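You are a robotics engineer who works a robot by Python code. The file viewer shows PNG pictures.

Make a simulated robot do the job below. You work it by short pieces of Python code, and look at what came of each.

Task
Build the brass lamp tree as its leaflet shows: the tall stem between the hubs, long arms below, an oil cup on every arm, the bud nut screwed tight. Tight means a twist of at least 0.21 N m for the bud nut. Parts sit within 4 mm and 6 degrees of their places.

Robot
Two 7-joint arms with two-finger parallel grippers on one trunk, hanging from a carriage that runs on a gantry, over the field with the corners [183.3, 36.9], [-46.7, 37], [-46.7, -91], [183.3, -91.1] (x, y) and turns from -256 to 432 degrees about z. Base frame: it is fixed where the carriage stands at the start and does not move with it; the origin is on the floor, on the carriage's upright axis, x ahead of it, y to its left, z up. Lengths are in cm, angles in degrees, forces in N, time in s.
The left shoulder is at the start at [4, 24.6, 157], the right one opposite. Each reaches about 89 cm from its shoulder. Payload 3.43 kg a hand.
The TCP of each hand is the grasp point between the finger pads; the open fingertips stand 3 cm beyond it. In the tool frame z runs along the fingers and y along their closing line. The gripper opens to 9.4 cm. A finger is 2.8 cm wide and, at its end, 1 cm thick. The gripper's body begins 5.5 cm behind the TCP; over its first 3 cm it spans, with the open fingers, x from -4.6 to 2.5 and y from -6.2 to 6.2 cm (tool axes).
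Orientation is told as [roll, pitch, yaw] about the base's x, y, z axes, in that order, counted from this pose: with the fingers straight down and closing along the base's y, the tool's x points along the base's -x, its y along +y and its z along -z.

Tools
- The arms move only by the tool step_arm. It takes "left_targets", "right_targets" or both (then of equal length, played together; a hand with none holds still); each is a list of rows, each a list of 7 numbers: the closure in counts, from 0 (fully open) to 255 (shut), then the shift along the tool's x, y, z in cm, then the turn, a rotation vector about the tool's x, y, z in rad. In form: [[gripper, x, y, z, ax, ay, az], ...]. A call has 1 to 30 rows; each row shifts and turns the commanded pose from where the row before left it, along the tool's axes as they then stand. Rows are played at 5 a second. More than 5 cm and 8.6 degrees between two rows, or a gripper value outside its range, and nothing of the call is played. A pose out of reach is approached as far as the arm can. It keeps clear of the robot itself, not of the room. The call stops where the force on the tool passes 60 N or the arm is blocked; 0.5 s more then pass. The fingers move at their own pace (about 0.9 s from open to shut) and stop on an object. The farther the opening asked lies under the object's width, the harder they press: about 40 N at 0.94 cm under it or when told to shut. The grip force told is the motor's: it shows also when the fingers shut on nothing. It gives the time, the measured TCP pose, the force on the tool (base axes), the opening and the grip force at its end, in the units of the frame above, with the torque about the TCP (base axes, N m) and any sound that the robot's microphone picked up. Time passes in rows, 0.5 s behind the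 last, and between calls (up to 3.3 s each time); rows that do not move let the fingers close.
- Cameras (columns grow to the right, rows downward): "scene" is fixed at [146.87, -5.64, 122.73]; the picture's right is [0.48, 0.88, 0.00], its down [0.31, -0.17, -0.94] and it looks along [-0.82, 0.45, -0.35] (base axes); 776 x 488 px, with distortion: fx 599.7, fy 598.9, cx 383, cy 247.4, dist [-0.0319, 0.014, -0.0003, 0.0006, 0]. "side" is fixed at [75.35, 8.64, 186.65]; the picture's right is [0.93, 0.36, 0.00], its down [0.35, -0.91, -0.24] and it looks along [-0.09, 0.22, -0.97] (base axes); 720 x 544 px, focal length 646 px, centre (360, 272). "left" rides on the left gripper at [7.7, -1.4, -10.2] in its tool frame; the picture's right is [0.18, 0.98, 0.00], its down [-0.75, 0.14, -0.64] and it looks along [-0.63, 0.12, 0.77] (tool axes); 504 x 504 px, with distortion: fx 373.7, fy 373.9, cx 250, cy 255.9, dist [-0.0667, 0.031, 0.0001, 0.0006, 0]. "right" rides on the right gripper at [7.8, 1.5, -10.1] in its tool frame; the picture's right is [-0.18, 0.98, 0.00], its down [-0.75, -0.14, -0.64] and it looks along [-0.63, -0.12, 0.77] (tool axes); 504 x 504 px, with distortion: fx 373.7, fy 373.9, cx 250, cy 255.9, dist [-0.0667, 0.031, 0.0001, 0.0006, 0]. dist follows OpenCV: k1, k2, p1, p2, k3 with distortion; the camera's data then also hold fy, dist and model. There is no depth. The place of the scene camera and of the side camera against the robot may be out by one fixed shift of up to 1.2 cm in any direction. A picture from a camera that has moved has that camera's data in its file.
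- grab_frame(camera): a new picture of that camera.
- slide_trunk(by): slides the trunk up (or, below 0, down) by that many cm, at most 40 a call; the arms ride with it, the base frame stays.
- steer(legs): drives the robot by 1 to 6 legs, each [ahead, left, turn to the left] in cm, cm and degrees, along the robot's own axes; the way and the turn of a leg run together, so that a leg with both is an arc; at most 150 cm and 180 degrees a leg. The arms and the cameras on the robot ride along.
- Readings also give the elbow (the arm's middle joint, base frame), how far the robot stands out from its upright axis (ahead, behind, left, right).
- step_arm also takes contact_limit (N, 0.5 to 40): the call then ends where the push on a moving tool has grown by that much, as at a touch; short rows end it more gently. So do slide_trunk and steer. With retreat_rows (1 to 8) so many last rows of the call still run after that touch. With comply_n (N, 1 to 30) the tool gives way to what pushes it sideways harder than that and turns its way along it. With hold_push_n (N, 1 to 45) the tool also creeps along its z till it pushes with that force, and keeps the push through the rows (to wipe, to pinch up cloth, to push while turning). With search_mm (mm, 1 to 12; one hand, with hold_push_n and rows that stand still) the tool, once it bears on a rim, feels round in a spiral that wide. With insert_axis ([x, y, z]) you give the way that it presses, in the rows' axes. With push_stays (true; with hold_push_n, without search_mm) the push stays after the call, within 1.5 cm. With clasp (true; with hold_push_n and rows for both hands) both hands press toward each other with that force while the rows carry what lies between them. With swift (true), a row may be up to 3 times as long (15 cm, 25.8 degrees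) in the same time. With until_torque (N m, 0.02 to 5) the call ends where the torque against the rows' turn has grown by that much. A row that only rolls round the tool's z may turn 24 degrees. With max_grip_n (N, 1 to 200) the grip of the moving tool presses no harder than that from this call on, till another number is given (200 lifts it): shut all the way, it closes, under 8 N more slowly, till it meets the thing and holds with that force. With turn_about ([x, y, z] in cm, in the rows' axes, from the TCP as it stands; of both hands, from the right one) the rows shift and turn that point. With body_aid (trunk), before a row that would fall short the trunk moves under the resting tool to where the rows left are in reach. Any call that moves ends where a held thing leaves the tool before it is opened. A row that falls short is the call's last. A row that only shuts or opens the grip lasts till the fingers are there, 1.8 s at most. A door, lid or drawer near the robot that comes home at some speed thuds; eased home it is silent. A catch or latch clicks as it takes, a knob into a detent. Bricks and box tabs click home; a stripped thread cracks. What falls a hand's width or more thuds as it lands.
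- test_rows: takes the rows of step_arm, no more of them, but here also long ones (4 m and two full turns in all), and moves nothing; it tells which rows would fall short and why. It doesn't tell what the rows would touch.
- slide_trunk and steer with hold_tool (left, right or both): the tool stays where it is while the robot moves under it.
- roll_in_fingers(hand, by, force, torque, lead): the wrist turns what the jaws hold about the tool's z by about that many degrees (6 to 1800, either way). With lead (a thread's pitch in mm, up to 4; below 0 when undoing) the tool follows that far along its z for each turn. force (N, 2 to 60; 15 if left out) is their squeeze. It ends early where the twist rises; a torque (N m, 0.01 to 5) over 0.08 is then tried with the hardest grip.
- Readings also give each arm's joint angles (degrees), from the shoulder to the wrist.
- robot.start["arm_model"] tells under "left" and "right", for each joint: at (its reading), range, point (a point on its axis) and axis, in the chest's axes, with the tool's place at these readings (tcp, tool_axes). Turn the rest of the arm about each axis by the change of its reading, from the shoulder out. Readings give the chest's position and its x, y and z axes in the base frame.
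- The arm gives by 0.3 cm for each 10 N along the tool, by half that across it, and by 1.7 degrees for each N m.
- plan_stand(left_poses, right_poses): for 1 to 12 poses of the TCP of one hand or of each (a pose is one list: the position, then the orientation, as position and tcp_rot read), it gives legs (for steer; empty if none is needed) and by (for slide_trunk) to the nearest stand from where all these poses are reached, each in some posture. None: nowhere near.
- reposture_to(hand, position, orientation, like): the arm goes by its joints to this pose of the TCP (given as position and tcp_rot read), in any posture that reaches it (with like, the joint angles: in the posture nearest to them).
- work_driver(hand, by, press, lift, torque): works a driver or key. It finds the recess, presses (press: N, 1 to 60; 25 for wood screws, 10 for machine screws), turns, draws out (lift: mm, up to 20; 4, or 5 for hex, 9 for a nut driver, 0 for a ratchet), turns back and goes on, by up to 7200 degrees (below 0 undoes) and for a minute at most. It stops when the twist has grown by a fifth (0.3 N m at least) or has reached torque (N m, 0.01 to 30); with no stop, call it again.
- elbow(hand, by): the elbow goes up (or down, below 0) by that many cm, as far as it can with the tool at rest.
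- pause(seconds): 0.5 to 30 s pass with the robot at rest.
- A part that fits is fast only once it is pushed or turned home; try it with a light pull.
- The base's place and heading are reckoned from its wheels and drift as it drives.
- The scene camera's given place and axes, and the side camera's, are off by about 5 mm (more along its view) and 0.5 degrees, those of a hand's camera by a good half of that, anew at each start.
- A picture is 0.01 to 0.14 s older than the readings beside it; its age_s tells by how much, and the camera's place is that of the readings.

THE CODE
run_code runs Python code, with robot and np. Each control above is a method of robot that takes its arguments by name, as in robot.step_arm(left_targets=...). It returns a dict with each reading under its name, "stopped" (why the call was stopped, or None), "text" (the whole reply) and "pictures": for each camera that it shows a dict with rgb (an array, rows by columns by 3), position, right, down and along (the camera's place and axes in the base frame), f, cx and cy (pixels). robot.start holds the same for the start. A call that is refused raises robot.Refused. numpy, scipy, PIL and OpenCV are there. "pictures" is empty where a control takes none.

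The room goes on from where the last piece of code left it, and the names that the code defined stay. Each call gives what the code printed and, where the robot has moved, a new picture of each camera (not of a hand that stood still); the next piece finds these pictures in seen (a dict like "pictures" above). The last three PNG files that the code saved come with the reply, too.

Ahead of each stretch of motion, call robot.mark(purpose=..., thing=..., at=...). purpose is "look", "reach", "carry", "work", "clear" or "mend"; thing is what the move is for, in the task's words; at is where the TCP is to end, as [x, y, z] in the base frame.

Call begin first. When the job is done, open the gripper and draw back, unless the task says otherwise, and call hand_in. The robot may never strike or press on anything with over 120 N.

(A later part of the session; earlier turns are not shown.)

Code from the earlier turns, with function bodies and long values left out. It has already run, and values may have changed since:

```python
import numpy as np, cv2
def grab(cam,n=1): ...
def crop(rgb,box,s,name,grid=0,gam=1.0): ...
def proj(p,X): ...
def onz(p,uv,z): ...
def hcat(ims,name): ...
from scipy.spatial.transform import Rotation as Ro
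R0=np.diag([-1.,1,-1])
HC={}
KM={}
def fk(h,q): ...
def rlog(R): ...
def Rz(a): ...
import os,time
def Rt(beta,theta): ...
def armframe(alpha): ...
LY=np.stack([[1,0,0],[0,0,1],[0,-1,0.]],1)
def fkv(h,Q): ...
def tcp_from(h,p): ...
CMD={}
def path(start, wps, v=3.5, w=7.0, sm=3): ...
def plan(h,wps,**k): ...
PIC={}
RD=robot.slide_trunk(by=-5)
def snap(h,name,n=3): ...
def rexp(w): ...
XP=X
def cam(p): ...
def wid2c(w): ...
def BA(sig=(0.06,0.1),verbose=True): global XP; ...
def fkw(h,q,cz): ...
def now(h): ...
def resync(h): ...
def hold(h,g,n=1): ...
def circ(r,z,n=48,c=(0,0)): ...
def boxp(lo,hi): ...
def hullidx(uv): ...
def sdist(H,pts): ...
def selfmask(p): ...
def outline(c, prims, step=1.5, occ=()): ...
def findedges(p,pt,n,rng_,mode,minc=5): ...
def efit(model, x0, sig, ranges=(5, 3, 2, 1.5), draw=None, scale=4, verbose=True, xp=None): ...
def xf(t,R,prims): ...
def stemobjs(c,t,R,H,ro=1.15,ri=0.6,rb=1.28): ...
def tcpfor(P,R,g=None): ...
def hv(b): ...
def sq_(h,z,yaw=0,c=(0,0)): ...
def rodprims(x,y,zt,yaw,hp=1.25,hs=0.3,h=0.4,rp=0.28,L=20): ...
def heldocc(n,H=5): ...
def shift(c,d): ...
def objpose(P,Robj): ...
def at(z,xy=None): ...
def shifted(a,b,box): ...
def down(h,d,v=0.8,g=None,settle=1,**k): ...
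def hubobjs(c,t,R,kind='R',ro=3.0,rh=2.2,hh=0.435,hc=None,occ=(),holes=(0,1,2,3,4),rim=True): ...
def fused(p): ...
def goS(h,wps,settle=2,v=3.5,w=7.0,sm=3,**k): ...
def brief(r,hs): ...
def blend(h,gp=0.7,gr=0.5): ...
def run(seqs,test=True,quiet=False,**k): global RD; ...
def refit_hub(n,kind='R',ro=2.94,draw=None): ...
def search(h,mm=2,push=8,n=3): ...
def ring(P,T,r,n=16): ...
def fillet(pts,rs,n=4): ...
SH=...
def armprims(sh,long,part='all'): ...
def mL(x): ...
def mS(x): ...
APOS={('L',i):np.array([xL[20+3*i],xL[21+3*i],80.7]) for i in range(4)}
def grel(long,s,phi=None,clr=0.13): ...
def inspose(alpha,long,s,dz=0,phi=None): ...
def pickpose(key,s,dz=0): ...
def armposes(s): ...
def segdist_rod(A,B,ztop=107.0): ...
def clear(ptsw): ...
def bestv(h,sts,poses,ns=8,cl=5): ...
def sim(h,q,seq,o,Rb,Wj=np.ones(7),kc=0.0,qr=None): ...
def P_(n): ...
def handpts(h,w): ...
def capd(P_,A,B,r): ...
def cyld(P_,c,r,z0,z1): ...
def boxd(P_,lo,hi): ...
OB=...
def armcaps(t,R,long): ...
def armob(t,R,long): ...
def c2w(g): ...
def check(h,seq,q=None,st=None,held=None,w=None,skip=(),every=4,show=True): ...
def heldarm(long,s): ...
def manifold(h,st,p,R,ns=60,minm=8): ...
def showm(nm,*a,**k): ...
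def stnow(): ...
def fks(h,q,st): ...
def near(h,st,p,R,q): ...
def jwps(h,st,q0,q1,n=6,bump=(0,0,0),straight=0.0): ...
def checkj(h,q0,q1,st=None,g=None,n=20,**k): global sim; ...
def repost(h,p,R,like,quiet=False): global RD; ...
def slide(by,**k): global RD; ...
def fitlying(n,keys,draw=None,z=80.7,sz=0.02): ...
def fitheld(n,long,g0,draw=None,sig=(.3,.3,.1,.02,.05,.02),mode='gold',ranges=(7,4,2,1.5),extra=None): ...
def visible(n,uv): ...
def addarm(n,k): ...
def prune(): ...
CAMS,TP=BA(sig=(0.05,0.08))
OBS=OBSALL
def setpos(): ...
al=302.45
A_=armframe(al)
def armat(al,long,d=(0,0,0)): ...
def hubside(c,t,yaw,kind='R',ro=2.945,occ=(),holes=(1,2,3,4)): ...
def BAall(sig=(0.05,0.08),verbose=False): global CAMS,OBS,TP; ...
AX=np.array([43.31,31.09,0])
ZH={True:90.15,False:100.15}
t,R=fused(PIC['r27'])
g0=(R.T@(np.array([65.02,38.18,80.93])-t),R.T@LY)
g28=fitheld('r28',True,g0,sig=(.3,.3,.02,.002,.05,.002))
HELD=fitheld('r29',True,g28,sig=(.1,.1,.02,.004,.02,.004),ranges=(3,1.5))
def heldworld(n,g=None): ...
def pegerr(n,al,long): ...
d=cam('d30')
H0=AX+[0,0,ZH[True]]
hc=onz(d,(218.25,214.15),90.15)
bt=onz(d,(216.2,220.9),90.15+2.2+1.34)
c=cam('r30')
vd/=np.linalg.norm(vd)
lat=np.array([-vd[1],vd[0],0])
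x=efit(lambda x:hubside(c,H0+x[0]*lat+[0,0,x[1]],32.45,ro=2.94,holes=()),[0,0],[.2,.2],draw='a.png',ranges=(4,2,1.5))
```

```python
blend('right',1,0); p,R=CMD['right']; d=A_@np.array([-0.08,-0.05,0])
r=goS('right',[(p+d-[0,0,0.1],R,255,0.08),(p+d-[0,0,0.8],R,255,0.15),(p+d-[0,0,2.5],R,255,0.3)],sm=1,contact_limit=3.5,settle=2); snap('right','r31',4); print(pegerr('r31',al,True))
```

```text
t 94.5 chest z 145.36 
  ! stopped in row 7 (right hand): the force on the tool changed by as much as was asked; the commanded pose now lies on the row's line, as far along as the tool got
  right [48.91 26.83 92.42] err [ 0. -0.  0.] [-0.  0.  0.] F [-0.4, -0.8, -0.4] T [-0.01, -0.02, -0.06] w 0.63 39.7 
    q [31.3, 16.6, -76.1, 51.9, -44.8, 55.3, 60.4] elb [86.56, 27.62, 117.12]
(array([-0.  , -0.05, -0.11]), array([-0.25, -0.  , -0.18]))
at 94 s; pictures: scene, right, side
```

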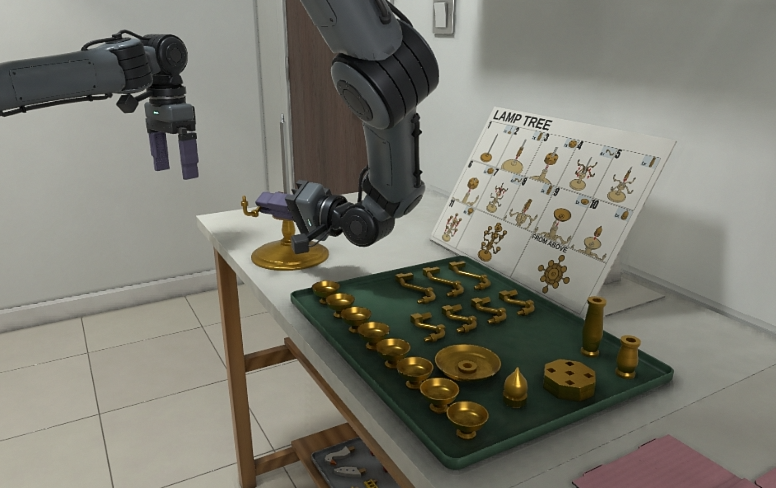

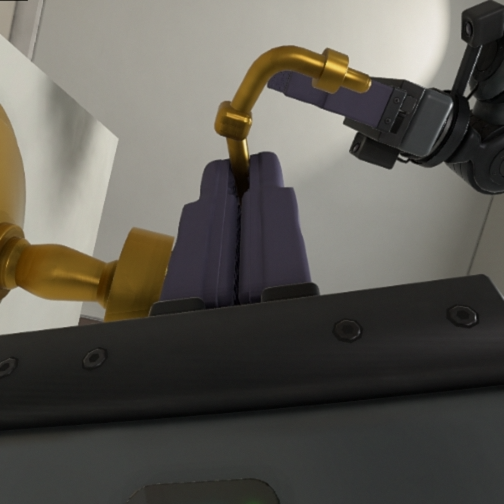

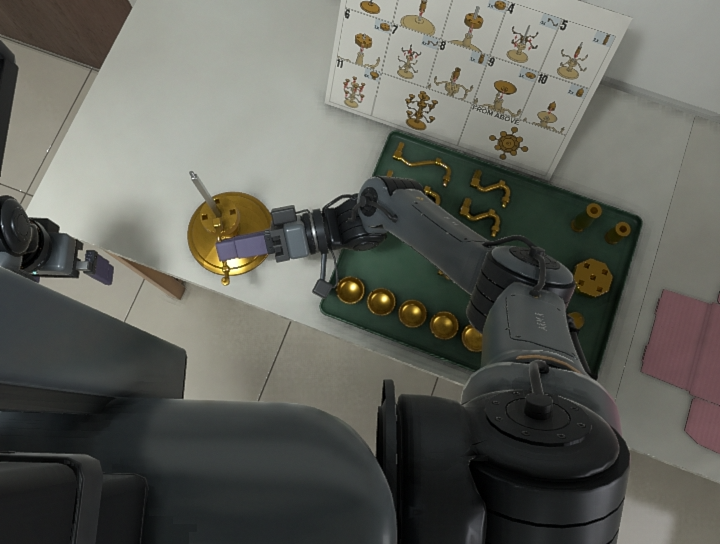

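```python
r=search('right',2.5,6); snap('right','r32',4)
g=fitheld('r32',True,HELD,'a.png',sig=(.1,.1,.05,.05,.02,.02),ranges=(4,2,1.5)); print(g[0],np.degrees(rlog(HELD[1].T@g[1])))
print(pegerr('r32',al,True))
snap('side','d32',4); crop(PIC['d32'],(195,190,265,290),9,'b.png',10,0.8)
```

```text
t 113.5 chest z 145.35 
  ! the right tool went since the first touch: [0.14, 0.02, -0.4] 
  ! stopped in row 3 (right hand): it sank and bears again, or is held from two sides; the commanded pose is now the measured one
  right [49.   26.78 90.36] err [-0.  0.  0.] [ 0. -0. -0.] F [-0.23, -0.47, 4.54] T [-0.08, -0.02, -0.07] w 0.63 39.9 
    q [34.2, 10.4, -85.5, 38.9, -40.5, 67.8, 55.9] elb [82.79, 27.66, 117.49]
fit n 298 rms 0.35 x [-0.015, -0.003, 0.002, 0.039, -0.0, -0.015] sd [0.006, 0.007, 0.035, 0.008, 0.003, 0.009]
[-3.58 -2.65  2.4 ] [ 2.24 -0.02 -0.85]
(array([-0.03, -0.18, -1.7 ]), array([-3.04,  4.46,  0.89]))
at 113 s; pictures: scene, right, side, a.png, b.png
```

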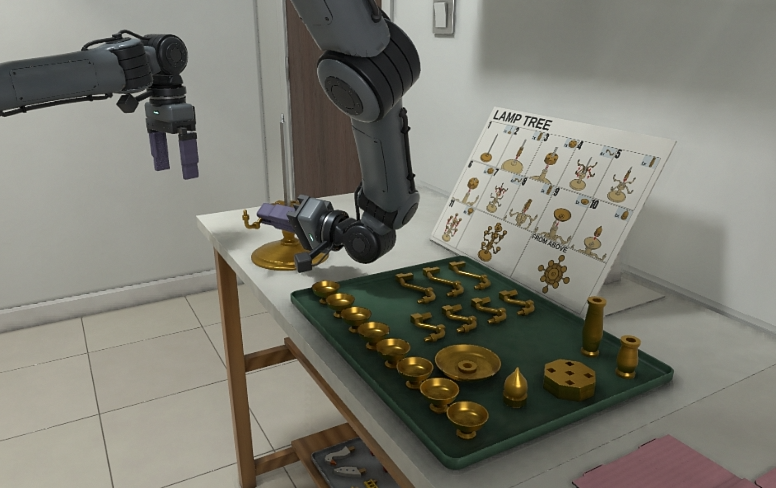

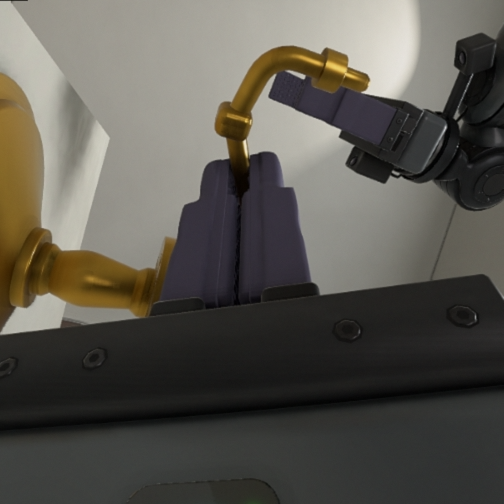

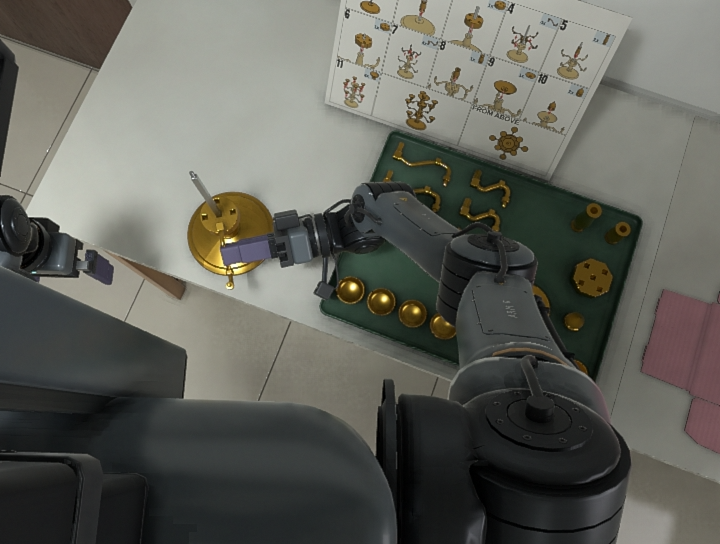

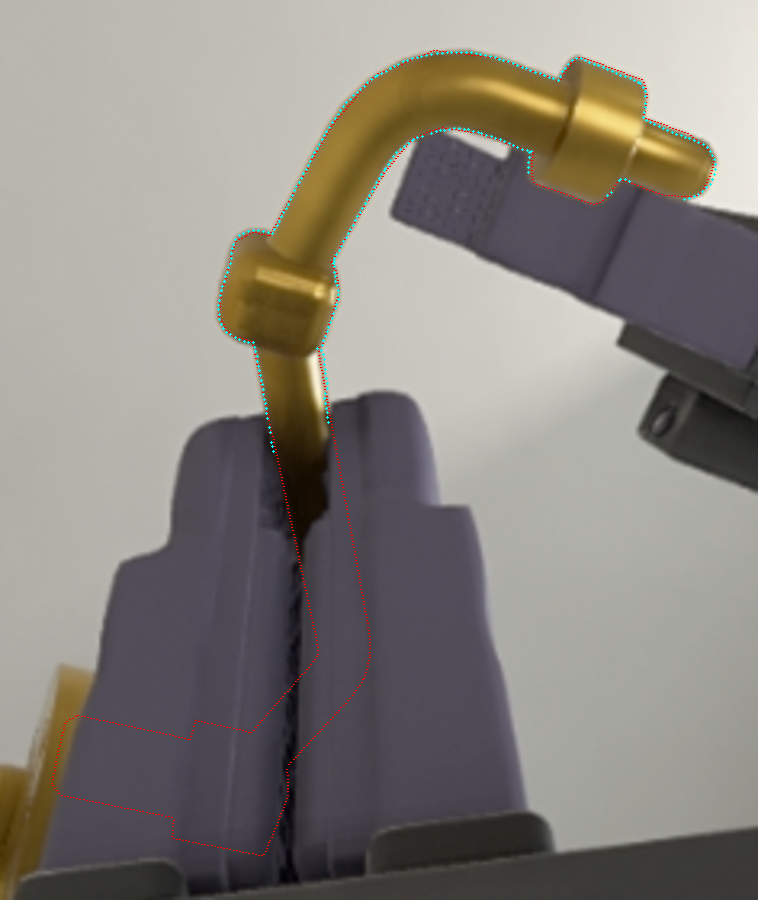

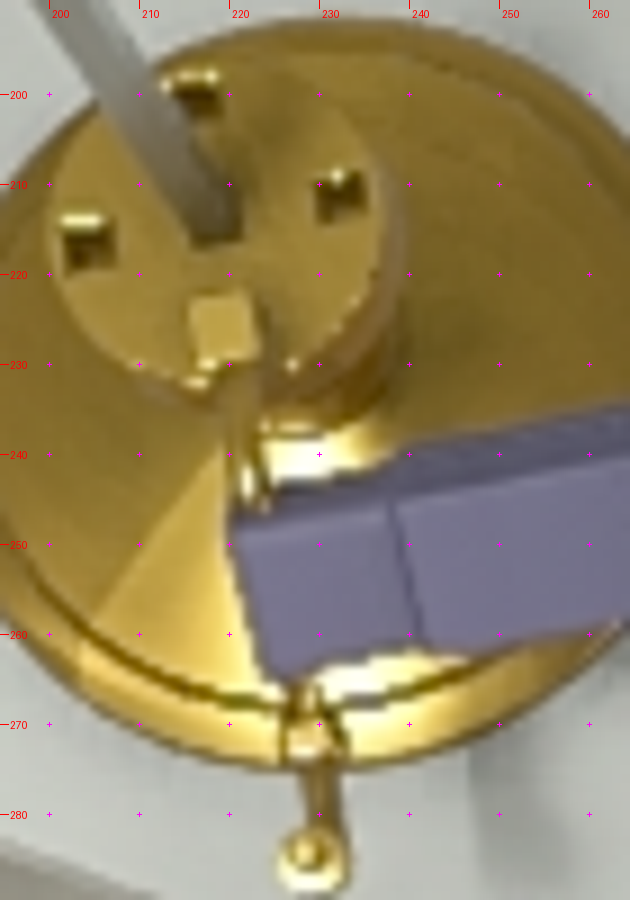

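```python
setpos()
for k in APOS: APOS[k][2]=80.93
als=[32.45+45*i for i in range(8)]
zs=(141,146,151,156)
st3s=[(x,y,hd) for x in(50,56,62,68) for y in(8,14,20) for hd in(40,50,60)]
sts=[(*s,z) for s in st3s for z in zs]
t=time.time()
Lp=[pickpose(('L',1),-1),pickpose(('L',2),1),pickpose(('S',0),-1),pickpose(('S',1),-1),inspose(als[0],True,-1),inspose(als[2],True,-1),inspose(als[2],True,1),inspose(als[1],False,-1)]
Rp_=[pickpose(('L',3),1),inspose(als[4],True,1),([98.3,52,85],Rt(90,50)),([102.7,44,84],Rt(90,35)),([44.5,30,111],Rt(122,50)),([44.5,30,111],Rt(167,50)),([44.5,30,95],Rt(167,50))]
ML=bestv('left',sts,Lp,6)[0].reshape(len(st3s),len(zs),-1); MR=bestv('right',sts,Rp_,6)[0].reshape(len(st3s),len(zs),-1); print(time.time()-t)
sc_=[]
for i,st in enumerate(st3s):
    l=ML[i].max(0); r_=MR[i].max(0)
    sc_.append((min(l[0],l[2]+5,l[3]+5,l[4],max(l[5],l[6]),l[7],r_[1],r_[2],r_[3],max(r_[4],r_[5])),i))
for m,i in sorted(sc_,reverse=True)[:5]:
    print(st3s[i],m)
    for z,a,b in zip(zs,ML[i],MR[i]): print('   ',z,a.astype(int),b.astype(int))
```

```text
4.561438322067261
(56, 8, 40) 23.62472204758336
    141 [25 21 16 18 43  7  7  8] [-1 26 27 37 19 14 19]
    146 [24 34 18 20 38 12 12 17] [-1 25 -1 29 24 17 18]
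    151 [43 36 19 20 30 21 21 29] [-1 17 -1 -1 25 18 15]
    156 [44 45 10 -1 18 23 23 22] [-1 -1 -1 -1 24 19 12]
(62, 14, 50) 22.532876227418853
    141 [18 21 14 16 43  6  6 21] [-1 26 51 55 19  9 23]
    146 [26 27 15 16 41 12 12 25] [-1 20 45 54 24 19 21]
    151 [45 40 19 19 33 22 22 28] [-1  7 37 49 27 22 19]
    156 [47 44 13 13 23 14 14 22] [-1 -1 -1 39 27 22 17]
(62, 8, 40) 21.17538555680693
    141 [20 27 17 13 38  6  6  7] [-1 24 28 38 14  6 12]
    146 [28 36 18 19 33 11 11 20] [-1 17 18 32 19 10  8]
    151 [45 37 24 24 26 21 21 21] [-1 -1 -1 20 21 12  9]
    156 [47 48 24 24  8 -1 -1 14] [-1 -1 -1 -1 21 12  7]
(62, 20, 50) 20.934320220191744
    141 [-1 19 12 13 41  4  5  5] [ 8 31 45 47 20 16 24]
    146 [40 33 14 15 44 11 11 26] [ 6 25 46 46 25 22 25]
    151 [45 44 16 17 42 17 20 32] [-1 13 46 52 31 27 24]
    156 [45 47 12 13 31 -1 -1 26] [-1 -1 36 47 29 25 23]
(56, 14, 40) 20.106719258380615
    141 [21 27 14 16 45  5  6  4] [-1 38 40 48 15 11 26]
    146 [38 33 14 18 46 10 10 16] [-1 32 32 42 19 22 23]
    151 [43 40 18 18 39 16 20 27] [-1 24 -1 33 25 25 20]
    156 [46 45 10 10 29 18 18 27] [-1 -1 -1 -1 28 25 19]
at 113 s; pictures: none, as the robot has not moved
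```

```python
def grel(long,s,phi=None,clr=0.12):
    sh=SH[long]; A=np.array([sh[4],0,sh[5]]); B=np.array([sh[6],0,sh[7]]); t=(B-A)/np.linalg.norm(B-A); v=np.array([0,1.,0])
    phi=(0 if long else 15) if phi is None else phi; ph=np.radians(phi)
    z=-(v*np.cos(ph)+t*np.sin(ph)); xo=t*np.cos(ph)-v*np.sin(ph)
    if phi>=0: p=(A+3.4*t if long else B-0.95*t)+v*(-0.6+clr)-1.38*xo-3.0*z
    else: p=A+0.9*t+v*(-0.6+clr)+1.38*xo-3.0*z
    x=s*xo; return p,np.stack([x,np.cross(z,x),z],1)
def pickpose(key,s,dz=0,phi=None):
    p,R=grel(key[0]=='L',s,phi); return APOS[key]+LY@p+[0,0,dz],LY@R
zs=(146,151,156)
st3s=[(x,y,hd) for x in(62,68,74) for y in(2,8,14) for hd in(68,76,84,92)]
sts=[(*s,z) for s in st3s for z in zs]
Lp=[pickpose(('L',1),-1,phi=-20),inspose(als[0],True,-1,phi=-20),pickpose(('L',3),-1),inspose(als[2],True,-1),pickpose(('L',2),1,phi=15),inspose(als[4],True,1,phi=15),pickpose(('S',0),-1),pickpose(('S',1),-1),inspose(als[1],False,-1),inspose(als[3],False,-1)]
Rp_=[([98.3,52,85],Rt(90,50)),([44.5,30,111],Rt(122,50)),([44.5,30,111],Rt(167,50)),([44.5,30,95],Rt(167,50)),inspose(als[5],False,1),inspose(als[7],False,1)]
ML=bestv('left',sts,Lp,6)[0].reshape(len(st3s),len(zs),-1); MR=bestv('right',sts,Rp_,6)[0].reshape(len(st3s),len(zs),-1)
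sc_=[(ML[i][:,:6].min(1).max(),i) for i in range(len(st3s))]
for m,i in sorted(sc_,reverse=True)[:5]:
    print(st3s[i],m)
    for z,a,b in zip(zs,ML[i],MR[i]): print('   ',z,a.astype(int),b.astype(int))
```

```text
(74, 14, 84) 16.47214706130867
    146 [45 19 23 36 23 16 16 13 17 10] [45 -1 15 16 20 -1]
    151 [53 15 34 28 25 14 14 11 12 16] [46  2 17 14 14 -1]
    156 [51 15 29 -1 21 19  9 -1  4 25] [49  3 17 10  4 -1]
(74, 8, 76) 14.16362189124632
    146 [47 20 26 34 23 14 16 15 13 12] [46 -1 11 11 18 -1]
    151 [58 20 36 27 25 11 16 14  8 17] [47 -1 12  9 12 -1]
    156 [54 -1 31 -1 23 18 11 -1 -1 22] [38  2 12  5 -1 -1]
(68, 14, 76) 14.10180240305136
    146 [-1 38 22 24 15  5 11  9 26  7] [52  9 22 22 30 -1]
    151 [-1 33 32 34 24  4  9  6 21 12] [53 11 23 20 26 -1]
    156 [48 27 28 23 19 14 -1 -1 15 17] [50 12 23 18 18 -1]
(74, 2, 68) 12.815318341019859
    146 [49 24 30 33 24 12 18 20  8 14] [39 -1  4  3 12 -1]
    151 [60 16 37 24 25 10 21 18  2 19] [30 -1  5 -1  4 -1]
    156 [57 -1 29 -1 19 14 15 -1 -1 26] [-1 -1  5 -1 -1 -1]
(74, 8, 84) 12.66757164661638
    146 [30 12 23 38 20 20 13 10 12 16] [49 -1 16 15 19 -1]
    151 [-1 14 28 29 21 16 11  6  6 21] [52 -1 17 13 13 -1]
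    156 [47 -1 17 -1 10 18 -1 -1 -1 29] [45  2 17  9 -1 -1]
at 113 s; pictures: none, as the robot has not moved
```

```python
zs=(148,151)
st3s=[(x,y,hd) for x in(54,58,62) for y in(11,15,19) for hd in(38,44,50)]
sts=[(*s,z) for s in st3s for z in zs]
Lp=[pickpose(('L',2),-1),pickpose(('L',3),1),pickpose(('S',0),-1),pickpose(('S',1),-1),inspose(als[0],True,-1),inspose(als[2],True,1),inspose(als[2],True,1,6),inspose(als[1],False,-1)]
Rp_=[inspose(als[4],True,1),([98.3,52,85],Rt(90,50)),([102.7,44,84],Rt(90,35)),([44.5,30,111],Rt(122,50)),([44.5,30,111],Rt(167,50)),([44.5,30,95],Rt(167,50)),inspose(als[5],False,1)]
ML=bestv('left',sts,Lp,8)[0]; MR=bestv('right',sts,Rp_,8)[0]
sc_=[(min(a[0],a[1],a[2]+4,a[3]+4,a[4],a[5],a[7],b[0],b[1],b[2],max(b[3],b[4])),i) for i,(a,b) in enumerate(zip(ML,MR))]
for m,i in sorted(sc_,reverse=True)[:8]: print(sts[i],ML[i].astype(int),MR[i].astype(int))
stB=(58,15,44,149)
showm('L pick s-1','left',stB,*pickpose(('L',2),-1,3),minm=12); showm('L pick s+1','left',stB,*pickpose(('L',3),1,3),minm=12)
showm('32.5','left',stB,*inspose(als[0],True,-1,2),minm=12); showm('122.5','left',stB,*inspose(als[2],True,1,2),minm=8); showm('212.5','right',stB,*inspose(als[4],True,1,2),minm=8)
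```

```text
(58, 15, 44, 151) [43 37 16 18 39 20  9 31] [21 30 43 27 26 20 37]
(58, 19, 38, 151) [45 42 18 19 44 19  8 23] [28 31 42 23 27 22 40]
(58, 19, 44, 151) [44 36 14 18 44 19  8 30] [25 39 47 24 25 24 41]
(54, 19, 38, 151) [41 42 14 16 47 19  8 27] [33 26 39 18 23 21 44]
(62, 19, 44, 151) [44 42 21 22 41 18  8 29] [17 39 46 30 25 23 37]
(58, 11, 50, 148) [37 35 14 14 37 17  9 34] [21 37 48 26 24 23 37]
(62, 15, 38, 151) [46 39 22 24 35 18  8 23] [16 22 36 31 19 16 32]
(54, 11, 44, 148) [31 35 13 14 41 16  9 28] [28 20 38 22 26 24 40]
L pick s-1
    [ 44.  34. -96.  89. -53. -36. 119.] m31 elbow [ 47.  61. 127.] cl 26
    [ 28.  34. -73.  88. -59. -46. 106.] m25 elbow [ 43.  58. 123.] cl 24
    [  7.  26. -41.  88. -62. -62.  84.] m22 elbow [ 39.  49. 118.] cl 15
    [ -0.  20. -29.  89. -57. -69.  70.] m27 elbow [ 38.  45. 117.] cl 11
    [ -7.  14. -20.  91. -45. -75.  50.] m37 elbow [ 38.  40. 116.] cl 7
    [-11.  10. -17.  93. -32. -77.  33.] m33 elbow [ 38.  37. 116.] cl 5
    [-15.  -1. -16.  93.  24. -78. -24.] m22 elbow [ 40.  30. 116.] cl 2
    [-15.   4. -16.  94.   4. -79.  -4.] m27 elbow [ 39.  32. 115.] cl 2
    [-14.   6. -16.  94. -12. -79.  12.] m29 elbow [ 38.  34. 115.] cl 3
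    [-14.  -5. -15.  92.  38. -76. -40.] m18 elbow [ 43.  29. 116.] cl 2
L pick s+1
    [  63.   31. -123.   87.  -41.  -20.  -52.] m24 elbow [ 52.  65. 134.] cl 30
    [  53.   35. -106.   86.  -48.  -27.  -62.] m36 elbow [ 48.  64. 131.] cl 30
    [ 40.  37. -86.  84. -55. -34. -72.] m29 elbow [ 45.  61. 127.] cl 28
    [ 31.  36. -72.  84. -59. -41. -79.] m25 elbow [ 43.  59. 125.] cl 26
    [ 22.  34. -56.  83. -62. -48. -88.] m22 elbow [ 41.  56. 122.] cl 23
    [   9.   26.  -34.   83.  -63.  -60. -103.] m21 elbow [ 40.  50. 119.] cl 16
    [   2.   19.  -21.   84.  -59.  -68. -118.] m25 elbow [ 40.  46. 117.] cl 11
    [  -4.   12.  -12.   86.  -47.  -75. -138.] m34 elbow [ 40.  41. 116.] cl 7
    [-10.  -2.  -8.  89.  19. -79. 153.] m19 elbow [ 43.  32. 115.] cl 2
32.5
    [  23.   53. -118.   75.   15.   71.  132.] m29 elbow [ 32.  59. 128.] cl 17
    [  20.   54. -109.   76.   -1.   71.  121.] m38 elbow [ 31.  59. 128.] cl 17
    [  16.   55. -100.   75.  -18.   71.  109.] m44 elbow [ 30.  58. 128.] cl 17
    [ 12.  53. -90.  73. -35.  70.  97.] m45 elbow [ 30.  57. 127.] cl 17
    [  8.  51. -81.  69. -50.  68.  85.] m34 elbow [ 30.  56. 126.] cl 17
    [  5.  48. -73.  65. -65.  65.  74.] m19 elbow [ 30.  55. 124.] cl 17
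122.5
    [-50.  10. -19.  55.  67.  81.  -4.] m16 elbow [ 23.  23. 125.] cl 17
    [-53.  12. -17.  61.  52.  80. -18.] m13 elbow [ 22.  23. 127.] cl 17
    [-56.  12. -13.  65.  36.  80. -31.] m10 elbow [ 21.  22. 128.] cl 17
    [-57.  12.  -9.  68.  20.  80. -44.] m9 elbow [ 20.  22. 129.] cl 17
    [-58.  11.   1.  68. -15.  80. -71.] m8 elbow [ 20.  22. 129.] cl 17
    [ -51.   11.    9.   57.  -61.   81. -110.] m15 elbow [ 22.  24. 126.] cl 17
212.5
    [  -5.   -2. -124.   49.   54.   27.   89.] m21 elbow [ 72.  -1. 115.] cl 17
    [ -12.    5. -100.   57.   27.   37.   66.] m28 elbow [ 72.  -5. 116.] cl 17
    [-18.   6. -84.  60.   7.  40.  49.] m29 elbow [ 71.  -7. 117.] cl 17
    [-22.   5. -73.  60.  -8.  39.  37.] m28 elbow [ 69.  -8. 117.] cl 17
    [-27.   3. -61.  58. -23.  38.  24.] m26 elbow [ 67.  -9. 118.] cl 17
    [-30.  -1. -49.  54. -38.  34.  12.] m22 elbow [ 65.  -8. 119.] cl 17
    [-32.  -9. -30.  47. -58.  24.  -6.] m14 elbow [ 62.  -6. 119.] cl 17
    [-32. -15. -14.  40. -68.  13. -18.] m8 elbow [ 61.  -4. 120.] cl 17
at 113 s; pictures: none, as the robot has not moved
```

```python
zs=(140,145,150)
st3s=[(x,y,hd) for x in(70,76,82,88) for y in(0,7,14) for hd in(80,90,100,110)]
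sts=[(*s,z) for s in st3s for z in zs]
Lp=[pickpose(('L',1),-1),pickpose(('L',1),1),pickpose(('L',2),-1),pickpose(('L',2),1),inspose(als[2],True,-1),inspose(als[2],True,1),inspose(als[4],True,1),inspose(als[4],True,1,6),inspose(als[4],True,-1,phi=12)]
ML=bestv('left',sts,Lp,8)[0]
sc_=[(min(max(a[0],a[1]),max(a[2],a[3]),a[4],a[6],a[7]),i) for i,a in enumerate(ML)]
for m,i in sorted(sc_,reverse=True)[:8]: print(sts[i],ML[i].astype(int))
stC=sts[max(sc_)[1]]
showm('L pick s-1','left',stC,*pickpose(('L',1),-1,3),minm=12); showm('L pick s+1','left',stC,*pickpose(('L',2),1,3),minm=12)
showm('122.5','left',stC,*inspose(als[2],True,-1,2),minm=12); showm('212.5','left',stC,*inspose(als[4],True,1,2),minm=8)
```

```text
(82, 0, 100, 140) [20 24 19 24 34 35 31 26 29]
(76, 0, 90, 145) [26 21 26 26 38 38 26 23 23]
(82, 0, 90, 145) [30 25 30 25 25 27 30 22 24]
(82, 7, 100, 145) [28 21 24 21 27 28 28 21 27]
(76, 7, 100, 145) [22 22 22 23 39 39 27 21 25]
(82, 0, 100, 145) [27 21 21 18 22 24 35 30 31]
(76, 0, 90, 150) [30 30 21 18 23 24 22 27 19]
(88, 7, 110, 140) [21 22 23 24 21 22 33 27 30]
L pick s-1
    [  73.    9. -118.   75.  -57.   -9.   85.] m27 elbow [ 49.  31. 129.] cl 16
    [ 62.  13. -97.  72. -68. -22.  74.] m16 elbow [ 48.  28. 124.] cl 11
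    [ 12.  -7. -34.  77.  48. -92. -87.] m16 elbow [ 61.  10. 108.] cl 19
    [ 10.  -5. -29.  81.  20. -92. -62.] m18 elbow [ 60.   9. 107.] cl 18
    [  9.  -4. -26.  82.   4. -92. -49.] m19 elbow [ 60.   8. 107.] cl 17
    [  9.  -5. -23.  82. -12. -92. -37.] m18 elbow [ 59.   9. 107.] cl 15
    [ 13.  -5. -17.  77. -50. -91.  -5.] m18 elbow [ 59.  11. 108.] cl 13
L pick s+1
    [  74.    2. -120.   59.  -56.    1. -100.] m25 elbow [ 53.  32. 129.] cl 18
    [ 19. -11. -26.  66.  29. -88. 106.] m12 elbow [ 62.  14. 110.] cl 18
    [ 20.  -7. -20.  67. -26. -88. 154.] m16 elbow [ 60.  15. 110.] cl 13
122.5
    [ 16.  56. -58.  58.  -2.  77. 157.] m15 elbow [ 30.   3. 120.] cl 17
    [ 27.  48. -55.  40. -64.  80. 104.] m20 elbow [ 32.   8. 119.] cl 17
    [ 17.  55. -53.  56. -21.  77. 142.] m30 elbow [ 30.   3. 120.] cl 17
    [ 19.  52. -50.  51. -41.  77. 125.] m38 elbow [ 30.   4. 119.] cl 17
212.5
    [-36.  21. -18.  99.  52.  17. -35.] m30 elbow [ 49. -18. 112.] cl 17
    [-39.   9.  -4. 101.  34.  22. -44.] m27 elbow [ 56. -19. 112.] cl 17
    [-39.  -1.   6. 102.  19.  25. -51.] m22 elbow [ 61. -19. 112.] cl 17
    [-37. -12.  18. 102.   1.  26. -61.] m11 elbow [ 66. -17. 112.] cl 17
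at 113 s; pictures: none, as the robot has not moved
```

```python
def simv(h,q0,Pw,Rw,st,its=3):
    N,T_=Pw.shape[:2]; Rb=Rz(st[2]); o=np.array([st[0],st[1],st[3]]); lo,hi=KM[h]['rg'].T
    Q=np.tile(np.array(q0,float),(N,1)); QQ=np.zeros((N,T_,7)); E=np.zeros((N,T_)); PT=np.zeros((N,T_,7,3))
    for i in range(T_):
        Pc=(Pw[:,i]-o)@Rb; Rc=Rb.T@Rw[:,i]
        for k in range(its+1):
            t,Rk,pts,axs=fkv(h,Q); D=Rc@Rk.transpose(0,2,1)
            e=np.c_[Pc-t,10*np.stack([D[:,2,1]-D[:,1,2],D[:,0,2]-D[:,2,0],D[:,1,0]-D[:,0,1]],1)]
            if k==its: break
            J=np.concatenate([np.cross(axs,t[:,None]-pts),20*axs],2).transpose(0,2,1)
            Jw=J*np.clip(np.minimum(Q-lo,hi-Q)/10,0.02,1)[:,None,:]
            Q=np.clip(Q+np.clip(np.degrees((Jw.transpose(0,2,1)@np.linalg.solve(Jw@J.transpose(0,2,1)+0.3*np.eye(6),e[:,:,None]))[:,:,0]),-25,25),lo+1,hi-1)
        QQ[:,i]=Q; E[:,i]=np.linalg.norm(e,axis=1); PT[:,i]=pts@Rb.T+o
    return QQ,E,PT
def coarse(h,w):
    sy=1 if h=='right' else -1; rf=1.9
    P_=[[0,s*(w/2+0.5),z,rf] for s in((-1,1) if w>1.5 else (0,)) for z in(1.7,-1,-4)]+[[0,y,-8,3.4] for y in(-3.6,0,3.6)]+[[-3,0,-7.5,2.7],[8.1,1.6*sy,-11.3,2.3],[0,0,-13,4.6],[0,0,-19,6.2]]
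    return np.array(P_,float)
def armspheres(h,q,st,w=3):
    Rb=Rz(st[2]); o=np.array([st[0],st[1],st[3]]); t,R,pts,_=fk(h,np.array(q,float)); pw=pts@Rb.T+o; H=coarse(h,w)
    S=[np.c_[H[:,:3]@(Rb@R).T+Rb@t+o,H[:,3]]]
    for a,b,r in((1,3,6.5),(3,4,5.5),(4,5,5.6)): S.append(np.array([[*(pw[a]*(1-s)+pw[b]*s),r] for s in np.linspace(0,1,4 if a<4 else 1)]))
    return np.vstack(S)
def obdist(W,skip=()):
    d=np.full(len(W),99.)
    low=W[:,2]<97; lamp=np.linalg.norm(W[:,:2]-AX[:2],axis=1)<24
    for k,f in OB.items():
        if k in skip: continue
        m=np.ones(len(W),bool) if k in('leaf','wall') else (lamp if k in LAMPK else low&(W[:,0]>52) if k!='table' else low)
        if m.any(): d[m]=np.minimum(d[m],f(W[m]))
    return d
LAMPK={'rod','base','stem1','hubR'}
def planfree(h,q0,A,B,st,w=0.7,held=None,tail=(),qgoal=None,other=None,skip=(),cl=2.5,N=160,iters=14,T_=22,seed=0,init=None,sig0=1.0):
    rg_=np.random.default_rng(seed); s=np.linspace(0,1,T_+1)[1:]; Bs=np.stack([np.sin(k*np.pi*s) for k in(1,2,3)],1)
    lin=A[0]+(B[0]-A[0])*s[:,None]; rv=rlog(B[1]@A[1].T); lo,hi=KM[h]['rg'].T
    H=coarse(h,w) if held is None else np.vstack([coarse(h,w),held[::4]])
    best=None; ang=np.linalg.norm(rv)
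    for alt in([0,1] if ang>2.0 else [0]):
        rv_=rv if alt==0 else rv*(1-2*np.pi/ang); RL=Ro.from_rotvec(s[:,None]*rv_).as_matrix()@A[1]
        mu=np.zeros((3,6)) if init is None else init.copy(); sd=np.array([[8]*3+[0.4]*3,[4]*3+[0.2]*3,[2]*3+[0.1]*3])*sig0
        for it in range(iters):
            X=mu+sd*rg_.standard_normal((N,3,6)); X[0]=mu; D=np.einsum('tk,nkj->ntj',Bs,X)
            Pw=lin+D[...,:3]; Rw=Ro.from_rotvec(D[...,3:].reshape(-1,3)).as_matrix().reshape(N,T_,3,3)@RL
            if len(tail):
                Pa=np.concatenate([Pw,np.tile(np.array([a[0] for a in tail]),(N,1,1))],1); Ra=np.concatenate([Rw,np.tile(np.array([a[1] for a in tail]),(N,1,1,1))],1)
            else: Pa,Ra=Pw,Rw
            QQ,E,PT=simv(h,q0,Pa,Ra,st,2)
            W=np.einsum('ntij,kj->ntki',Rw,H[:,:3])+Pw[:,:,None]; P2=PT[:,:T_]
            ex=np.stack([P2[:,:,a]*(1-f)+P2[:,:,b]*f for a,b,f in((1,3,.6),(1,3,1),(3,4,.25),(3,4,.5),(3,4,.75),(3,4,1))],2)
            W=np.concatenate([W,ex],2); rr=np.r_[H[:,3],6.5,6.5,5.8,5.4,5,5.6]; Wf=W.reshape(-1,3)
            d=obdist(Wf,skip); d=np.minimum(d,cyld(Wf,st[:2],12,st[3]-18,200))
            if other is not None: d=np.minimum(d,(np.sqrt(np.maximum((Wf**2).sum(1)[:,None]-2*Wf@other[:,:3].T+(other[:,:3]**2).sum(1),0))-other[:,3]).min(1)-2)
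            d=(d.reshape(N,T_,-1)-rr).min(2)
            dp=np.linalg.norm(np.diff(np.concatenate([np.tile(A[0],(N,1,1)),Pw],1),axis=1),axis=2)
            Rprev=np.concatenate([np.tile(A[1],(N,1,1,1)),Rw[:,:-1]],1); dr=np.degrees(np.arccos(np.clip(((Rw*Rprev).sum((2,3))-1)/2,-1,1)))
            dq=np.abs(np.diff(np.concatenate([np.tile(q0,(N,1,1)),QQ],1),axis=1)); mg=np.minimum(QQ-lo,hi-QQ).min(2)
            need=cl*np.minimum(1,0.25+4*np.minimum(s,1-s))
            c=np.sqrt(((dp/3.5)**2+(dr/7)**2).sum(1)*T_)+0.03*dq.sum((1,2))+6*(np.maximum(0,need-d)**2).sum(1)+0.05*(np.maximum(0,16-mg)**2).sum(1)+0.6*np.maximum(0,26-mg[:,-1])+20*np.maximum(0,E-0.15).sum(1)
            if qgoal is not None: c=c+0.12*np.linalg.norm(QQ[:,-1]-qgoal,axis=1)
            i=np.argsort(c)[:N//8]
            if best is None or c[i[0]]<best[0]: best=(c[i[0]],Pw[i[0]],Rw[i[0]],X[i[0]],d[i[0]].min(),mg[i[0]].min())
            mu=X[i].mean(0); sd=0.35*sd+0.75*X[i].std(0)
    print(' plan cost %.1f clear %.1f margin %.0f'%(best[0],best[4],best[5]),[p.round().astype(int).tolist() for p in best[1][2::4]])
    return [(p,R) for p,R in zip(best[1],best[2])]
def setarm(k,al,long):
    A=armframe(al); OB['A%d'%round(al)]=armob(AX+[0,0,ZH[long]]+2.2*A[:,0],A,long); LAMPK.add('A%d'%round(al)); OB.pop('%s%d'%k,None)
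def heldarm(long,s,phi=None):
    p,R=grel(long,s,phi); pts,rs=armcaps(np.zeros(3),np.eye(3),long); out=[]
    for a,b,r in zip(pts[:-1],pts[1:],rs):
        for f in np.linspace(0,1,5): out.append([*(R.T@(a+(b-a)*f-p)),r])
    return np.array(out)
for k,p in APOS.items(): OB['%s%d'%k]=armob(p,LY,k[0]=='L')
OB['tray']=lambda P_:boxd(P_,(62,24,79),(108,58,80.32)); OB['table']=lambda P_:boxd(P_,(8,21,76),(200,83,80.0)); OB['rod']=lambda P_:cyld(P_,AX,0.57,80,107.1); OB['hubR']=lambda P_:cyld(P_,AX,2.95,88.1,90.15)
setarm(('L',0),302.45,True)
stC=(78,0,90,145.3); stB=(58,15,44,151)
showm('stemT at B','right',stB,[98.3,48,89],Rt(90,50),minm=12); showm('rod at B','right',stB,[44.5,30,111],Rt(167,50),minm=12)
showm('L pick s-1','left',stC,*pickpose(('L',1),-1,5),minm=12); showm('122.5','left',stC,*inspose(als[2],True,-1,2),minm=12)
for s_ in(1,-1):
    showm('L pick %d'%s_,'left',stC,*pickpose(('L',2),s_,5,phi=12*(s_<0)),minm=12); showm('212.5','left',stC,*inspose(als[4],True,s_,2,phi=12*(s_<0)),minm=12)
```

```text
stemT at B
    [  55.   17. -130.   61.   19.  -10.  -93.] m17 elbow [102.  13. 130.] cl 50
    [  46.   22. -108.   61.   10.   -7. -111.] m39 elbow [101.   9. 127.] cl 50
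    [  38.   23.  -92.   62.    3.   -5. -124.] m46 elbow [ 99.   6. 125.] cl 50
    [  30.   22.  -76.   62.   -4.   -5. -137.] m35 elbow [ 97.   5. 123.] cl 50
    [  24.   20.  -61.   61.  -10.   -7. -148.] m24 elbow [ 95.   4. 122.] cl 50
    [  7. -10.   7.  58. -32. -28. 149.] m13 elbow [ 79.   9. 118.] cl 37
rod at B
    [  60.   -8. -122.  114.  -20.  -26. -119.] m15 elbow [ 93.  25. 133.] cl 17
    [  39.    2. -105.  113.  -39.  -31. -134.] m25 elbow [ 92.  16. 124.] cl 17
    [  22.    5.  -90.  112.  -52.  -37. -145.] m27 elbow [ 87.   9. 120.] cl 17
    [   5.    4.  -75.  111.  -64.  -45. -155.] m17 elbow [ 80.   3. 117.] cl 17
L pick s-1
    [ 58.  18. -99.  74. -63. -24.  80.] m21 elbow [ 46.  32. 128.] cl 14
    [ 48.  18. -81.  72. -70. -35.  71.] m14 elbow [ 46.  29. 124.] cl 10
    [  6.  -5. -27.  80.  35. -87. -71.] m18 elbow [ 58.  10. 112.] cl 17
    [  8. -10. -25.  75.  59. -84. -95.] m13 elbow [ 61.  12. 113.] cl 19
    [  5.  -2. -23.  82.   7. -88. -46.] m21 elbow [ 56.  10. 112.] cl 15
    [  6.  -1. -19.  81. -22. -88. -21.] m22 elbow [ 55.  11. 112.] cl 13
    [ 13.   1. -18.  75. -58. -84.  13.] m24 elbow [ 54.  14. 113.] cl 10
    [  9.  -0. -17.  79. -41. -87.  -4.] m23 elbow [ 55.  12. 112.] cl 11
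122.5
    [   6.   42.  -59.   35.   64.   83. -153.] m19 elbow [ 33.   8. 118.] cl 17
    [ 19.  44. -54.  27. -70.  89.  88.] m14 elbow [ 32.  14. 121.] cl 15
    [ -1.  52. -47.  55.  11.  77. 160.] m12 elbow [ 28.   6. 123.] cl 17
    [ -2.  52. -42.  55.  -5.  77. 147.] m25 elbow [ 28.   6. 123.] cl 17
    [  7.  48. -39.  42. -53.  79. 106.] m31 elbow [ 30.  10. 122.] cl 17
    [ -1.  51. -38.  54. -22.  77. 134.] m38 elbow [ 28.   6. 122.] cl 17
    [  2.  50. -36.  50. -37.  77. 121.] m38 elbow [ 29.   7. 122.] cl 17
L pick 1
    [  76.    4. -133.   65.  -45.    4.  -85.] m14 elbow [ 53.  36. 135.] cl 22
    [  65.   11. -107.   60.  -59.  -11. -102.] m25 elbow [ 50.  34. 130.] cl 18
    [  53.   12.  -82.   57.  -67.  -29. -117.] m17 elbow [ 49.  31. 125.] cl 13
    [  46.   12.  -67.   55.  -70.  -40. -125.] m14 elbow [ 49.  29. 123.] cl 11
    [  39.   10.  -52.   55.  -71.  -52. -134.] m13 elbow [ 50.  27. 120.] cl 9
    [  31.    6.  -35.   57.  -68.  -67. -148.] m16 elbow [ 52.  24. 118.] cl 9
    [ 15.  -9. -21.  68.  31. -84. 109.] m14 elbow [ 60.  15. 114.] cl 16
    [ 14.  -7. -20.  70.  16. -85. 122.] m16 elbow [ 58.  15. 114.] cl 15
    [ 14.  -5. -19.  71.   2. -86. 136.] m18 elbow [ 57.  15. 113.] cl 14
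    [ 16.  -3. -18.  69. -23. -85. 159.] m13 elbow [ 56.  16. 114.] cl 12
212.5
    [-35.  15. -22.  85.  67.  21. -25.] m17 elbow [ 46. -12. 116.] cl 17
    [-38.   6.  -9.  88.  52.  29. -33.] m28 elbow [ 50. -14. 117.] cl 17
    [-39.  -2.   1.  90.  38.  34. -41.] m21 elbow [ 54. -15. 117.] cl 17
    [-39. -10.  12.  92.  22.  37. -50.] m13 elbow [ 59. -15. 117.] cl 17
L pick -1
    [  71.   -7. -132.   46.  -60.   12.   89.] m15 elbow [ 60.  35. 133.] cl 24
    [  63.   -3. -105.   37.  -72.  -11.   72.] m12 elbow [ 58.  33. 129.] cl 20
    [ 42.  -2. -42.  38. -72. -69.  38.] m12 elbow [ 56.  28. 122.] cl 13
    [ 23.  -7. -33.  57.  30. -91. -60.] m16 elbow [ 59.  20. 116.] cl 15
    [ 25. -10. -32.  53.  45. -89. -74.] m13 elbow [ 61.  20. 116.] cl 16
    [ 22.  -6. -31.  60.  15. -92. -47.] m17 elbow [ 58.  19. 115.] cl 14
    [ 22.  -5. -29.  60.   1. -92. -35.] m18 elbow [ 58.  19. 115.] cl 14
    [ 33.  -3. -28.  46. -60. -84.  21.] m20 elbow [ 57.  25. 119.] cl 12
    [ 24.  -4. -25.  58. -25. -91. -14.] m19 elbow [ 57.  20. 116.] cl 13
    [ 27.  -4. -24.  54. -42. -90.   2.] m19 elbow [ 57.  22. 117.] cl 12
212.5
    [-40.   2.   4.  85.  29.  45. 141.] m25 elbow [ 52. -15. 117.] cl 18
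    [-39.  -4.  13.  86.  14.  47. 132.] m19 elbow [ 55. -15. 117.] cl 18
at 113 s; pictures: none, as the robot has not moved
```

```python
def relpose(pose,sfrom,sto):
    Ra,Rb=Rz(sfrom[2]),Rz(sto[2]); M=Rb@Ra.T; return M@(pose[0]-[sfrom[0],sfrom[1],sfrom[3]])+[sto[0],sto[1],sto[3]],M@pose[1]
def drivepath(s0,s1,n=12):
    th=np.radians(s1[2]-s0[2]); d=np.array([s1[0]-s0[0],s1[1]-s0[1],0]); k=1 if abs(th)<1e-4 else (th/2)/np.sin(th/2)
    b=k*(Rz(-s0[2]-np.degrees(th)/2)@d); out=[]
    for f in np.linspace(0,1,n+1):
        a=th*f; kk=1 if abs(a)<1e-4 else np.sin(a/2)/(a/2); p=f*kk*(Rz(s0[2]+np.degrees(a)/2)@b); out.append((s0[0]+p[0],s0[1]+p[1],s0[2]+np.degrees(a),s0[3]))
    return [float(b[0]),float(b[1]),float(np.degrees(th))],out
def checkdrive(s0,s1,qs,extra=None):
    leg,P_=drivepath(s0,s1)
    for h,q in qs.items():
        d=[]
        for st in P_:
            S=armspheres(h,q,st)
            if extra is not None and h in extra:
                t,R=fks(h,q,st); S=np.vstack([S,np.c_[extra[h][:,:3]@R.T+t,extra[h][:,3]]])
            d.append((obdist(S[:,:3])-S[:,3]).min())
        print(' drive',h,np.round(d,0),'end tcp',fks(h,q,P_[-1])[0])
    return leg
st=stnow(); p,R=CMD['right']; v_=A_[:,1]
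s1=path((p,R,wid2c(1.9)),[(p+4*v_,R),(p+9*v_+[0,0,4],R,wid2c(2.5))],v=2.5); q1=check('right',s1,skip=('A302',))
park=relpose((np.array([101.,26,100]),Rt(80,45)),(*stB[:3],145.3),st); print(park[0]); showm('park','right',st,*park,minm=20)
qpark=near('right',st,*park,[20,40,-70,85,10,-20,-115]); checkj('right',q1,qpark)
ql=np.array(RD['left_joint angles'])
sl=plan('left',[([46.5,16,103],Rt(262,0),wid2c(2.2))]); ql1=check('left',sl)
leg=checkdrive(st,stC,{'left':ql1,'right':qpark}); print(leg)
t=time.time()
A0=relpose(sl[-1],st,stC); pre=pickpose(('L',1),-1,6); pk=pickpose(('L',1),-1); up=pickpose(('L',1),-1,4)
s2=path((*A0,wid2c(2.2)),[pre,pk,up]); q2=check('left',s2,ql1,stC,skip=('L1',))
def inspose(alpha,long,s,dz=0,phi=None,d=(0,0)):
    A=armframe(alpha); p,R=grel(long,s,phi); return AX+A@(np.array([2.2+d[0],d[1],0])+p)+[0,0,ZH[long]+dz],A@R
vw=inspose(als[2],True,-1,4.5,d=(1.5,1)); tail=[inspose(als[2],True,-1,z) for z in(2.2,0)]
w_=planfree('left',q2,up,vw,stC,held=heldarm(True,-1),tail=tail,other=armspheres('right',qpark,stC),skip=('L1',))
s3=path((*up,255),w_+tail); check('left',s3,q2,stC,held=heldarm(True,-1),w=0.7,skip=('L1',)); print(time.time()-t)
```

```text
rows 7 min margin 34 (j2 row 0) max err 0.00 end q [ 36.  25. -81.  53. -48.  67.  54.] elbow [ 91.  31. 120.] max dq 4
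   near: fing-hubR 1.6@0, cam-cup0 1.7@1, wrist-L1 2.8@1, wrist-tray 2.8@0, wrist-table 3.1@0, wrist-cup0 3.2@0, fore-L1 3.4@1, fore-tray 3.4@0, cam-cup1 3.4@2
[ 72.43  40.32 100.05]
park
    [  66.   67. -125.  121.   12.  -26. -114.] m22 elbow [111.  31. 137.] cl 35
    [  52.   70. -109.  121.    8.  -26. -117.] m23 elbow [112.  29. 136.] cl 35
    [  39.   71.  -94.  121.    4.  -26. -119.] m23 elbow [113.  27. 134.] cl 35
    [  21.   70.  -72.  121.   -1.  -25. -122.] m23 elbow [113.  24. 132.] cl 35
    [   5.   67.  -52.  121.   -7.  -26. -126.] m23 elbow [114.  21. 130.] cl 35
    [ -15.   55.  -24.  120.  -21.  -27. -135.] m24 elbow [113.  15. 125.] cl 35
    [ -22.   38.   -7.  120.  -35.  -30. -144.] m24 elbow [108.   8. 119.] cl 35
    [ -23.   24.    4.  119.  -47.  -34. -152.] m20 elbow [103.   4. 116.] cl 35
 rows 21 min margin 23 (j4 row 20) max err 0.00 end q [  21.   70.  -72.  121.   -2.  -25. -123.] elbow [113.  24. 132.] max dq 9
   near: cam-cup1 2.8@3, cam-tray 3.6@5, cam-L1 3.8@7, cam-table 3.9@5
   tcp [[57, 32, 94], [59, 32, 91], [62, 33, 90], [65, 36, 92], [68, 39, 95], [72, 40, 100]]
 rows 8 min margin 6 (j6 row 7) max err 0.00 end q [ -22.    9.  -29.  133.   -9. -109.   11.] elbow [ 39. -18. 113.] max dq 6
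   near: 
 drive left [ 8.  7.  7.  6.  6.  7.  7.  9. 10. 11. 13. 14. 16.] end tcp [ 67.51  24.03 102.99]
 drive right [22. 22. 22. 22. 22. 22. 22. 22. 22. 23. 23. 24. 25.] end tcp [ 99.96  38.57 100.05]
[0.9968161261232272, -14.153561549716747, -19.051008731321247]
 rows 12 min margin 6 (j6 row 0) max err 0.00 end q [  6.  -1. -20.  80. -19. -86. -24.] elbow [ 55.  11. 112.] max dq 8
   near: fing-tray 2.6@9, fing-table 2.9@9, fing-L2 3.2@9
 plan cost 62.9 clear 2.5 margin 28 [[76, 41, 93], [75, 43, 99], [61, 48, 106], [47, 47, 113], [40, 41, 108]]
 rows 35 min margin 23 (j2 row 0) max err 0.00 end q [  6.  47. -44.  43. -31.  82. 124.] elbow [ 30.   9. 121.] max dq 11
   near: held-hubR -1.3@34, held-stem1 0.6@34, held-rod 1.0@34, fing-hubR 1.8@34, cam-rod 2.5@22, wrist-rod 2.8@18, fore-rod 2.8@17, held-A302 3.2@34
7.528052806854248
at 113 s; pictures: none, as the robot has not moved
```

```python
EPO={}; EP=0; STAND=0; ODO={0:np.zeros(3)}
def odoT(k):
    d=ODO[k]; R=Rz(d[2]); c=np.array([60,38,0.]); return R,c-R@c+[d[0],d[1],0]
def newepoch(drove=False):
    global EP,STAND
    EP+=1
    if drove: STAND+=1; ODO[STAND]=ODO[STAND-1].copy()
    o=np.array(RD['chest position']); ax=RD['chest axes'][0]; hd=np.degrees(np.arctan2(ax[1],ax[0]))
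    if not drove and EP-1 in EPO: pv=EPO[EP-1]; EPO[EP]=dict(hd=pv['hd'],xy=pv['xy'],z=[],stand=STAND,keys=set())
    else: EPO[EP]=dict(hd=hd,xy=[o[:2]],z=[],stand=STAND,keys=set())
newepoch(); EPO[1]['hd']=109.05; EPO[1]['xy']=[np.array([64.275,-3.315])]*30
def chest_odo(ep,cz):
    E=EPO[ep]; return np.array([*np.mean(E['xy'],0),cz+np.sum(E['z'])/(len(E['z'])+2)]),Rz(E['hd'])
_fusedA=fused
for n,p in PIC.items():
    if p.get('hand') in HC and 'q' in p: p['fix']=_fusedA(p)
def snap(h,name,n=3):
    p=grab(h,n); p['hand']=h; PIC[name]=p
    if h in HC:
        p['cmd']=(CMD[h][0].copy(),CMD[h][1].copy()); p['q']=np.array(RD[h+'_joint angles']); p['rd']=np.array(RD[h+'_position']); p['cz']=RD['chest position'][2]; p['w']=RD[h+'_grip_width']; p['ep']=EP; p['stand']=STAND; p['odo']=odoT(STAND)
        E=EPO[EP]; key=(h,tuple(p['rd']))
        if key not in E['keys']:
            E['keys'].add(key); rel=Rz(E['hd'])@fk(h,p['q'])[0]
            for m in(p['rd'],tcp_from(h,p)[0]): E['xy'].append((m-rel)[:2]); E['z'].append((m-rel)[2]-p['cz'])
    return p
def fused_odo(p):
    h=p['hand']; t1,R1=tcp_from(h,p); o,Rb=chest_odo(p['ep'],p['cz']); tf,Rf=fk(h,p['q'])[:2]; tf=Rb@tf+o; Rf=Rb@Rf
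    return 0.2*t1+0.2*p['rd']+0.6*tf,rexp(0.38*rlog(R1@Rf.T))@Rf
def fused(p):
    if 'fix' in p: return p['fix']
    t,R=fused_odo(p); M,d=odoT(p['stand']); return M@t+d,M@R
def chest():
    o,Rb=chest_odo(EP,RD['chest position'][2]); M,d=odoT(STAND); return M@o+d,M@Rb
def fkw(h,q,cz):
    o,Rb=chest(); t,R=fk(h,np.array(q))[:2]; return Rb@t+o,Rb@R
def resync(h): CMD[h]=now(h)
def repost(h,p,R,like,quiet=False):
    global RD
    M,d=odoT(STAND); po=M.T@(np.array(p)-d); e=Ro.from_matrix(M.T@R@R0.T).as_euler('xyz',degrees=True)
    r=robot.reposture_to(hand=h,position=[float(a) for a in po],orientation=[float(a) for a in e],like=[float(a) for a in like]); RD=r
    CMD[h]=(np.array(p,float),R)
    if not quiet or r['stopped']: brief(r,[h])
    blend(h,0.5,0.3); return r
def slide(by,**k):
    global RD
    r=robot.slide_trunk(by=by,**k); RD=r; newepoch()
    for h in CMD: resync(h)
    brief(r,CMD); return r
def drive(to):
    global RD
    leg,_=drivepath(stnow(),to); r=robot.steer(legs=[leg]); RD=r; newepoch(True)
    for h in CMD: resync(h)
    brief(r,CMD); print('stand',np.round(stnow(),2)); return r
print(now('right')[0],CMD['right'][0])
st=stnow(); p,R=CMD['right']
robot.mark(purpose='clear',thing='long arm',at=(p+9*v_+[0,0,7]).tolist())
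run({'right':hold('right',wid2c(1.7),1)},quiet=True)
goS('right',[(p+2*v_,R,None,1.0),(p+4.5*v_+[0,0,0.7],R),(p+9*v_+[0,0,7],R,wid2c(2.5))],v=2.5,settle=1); snap('right','r33',3); snap('scene','s33',4); snap('side','d33',4)
hcat([crop(PIC['s33'],(230,180,330,275),7,None,10,0.8),crop(PIC['d33'],(180,180,280,300),6,None,10,0.8)],'a.png')
```

```text
[49.   26.78 90.36] [49.   26.77 90.36]
t 116.8 chest z 145.36
  right [56.65 31.65 97.49] err [0.06 0.05 0.13] [ 0.23 -0.29  0.22] F [0.2, -0.4, -0.7] T [-0.02, 0.01, 0.0] w 2.8 0.1 
    q [34.2, 29.6, -74.3, 62.9, -50.6, 60.8, 56.6] elb [93.6, 30.17, 119.96]
at 117 s; pictures: scene, right, side, a.png
```

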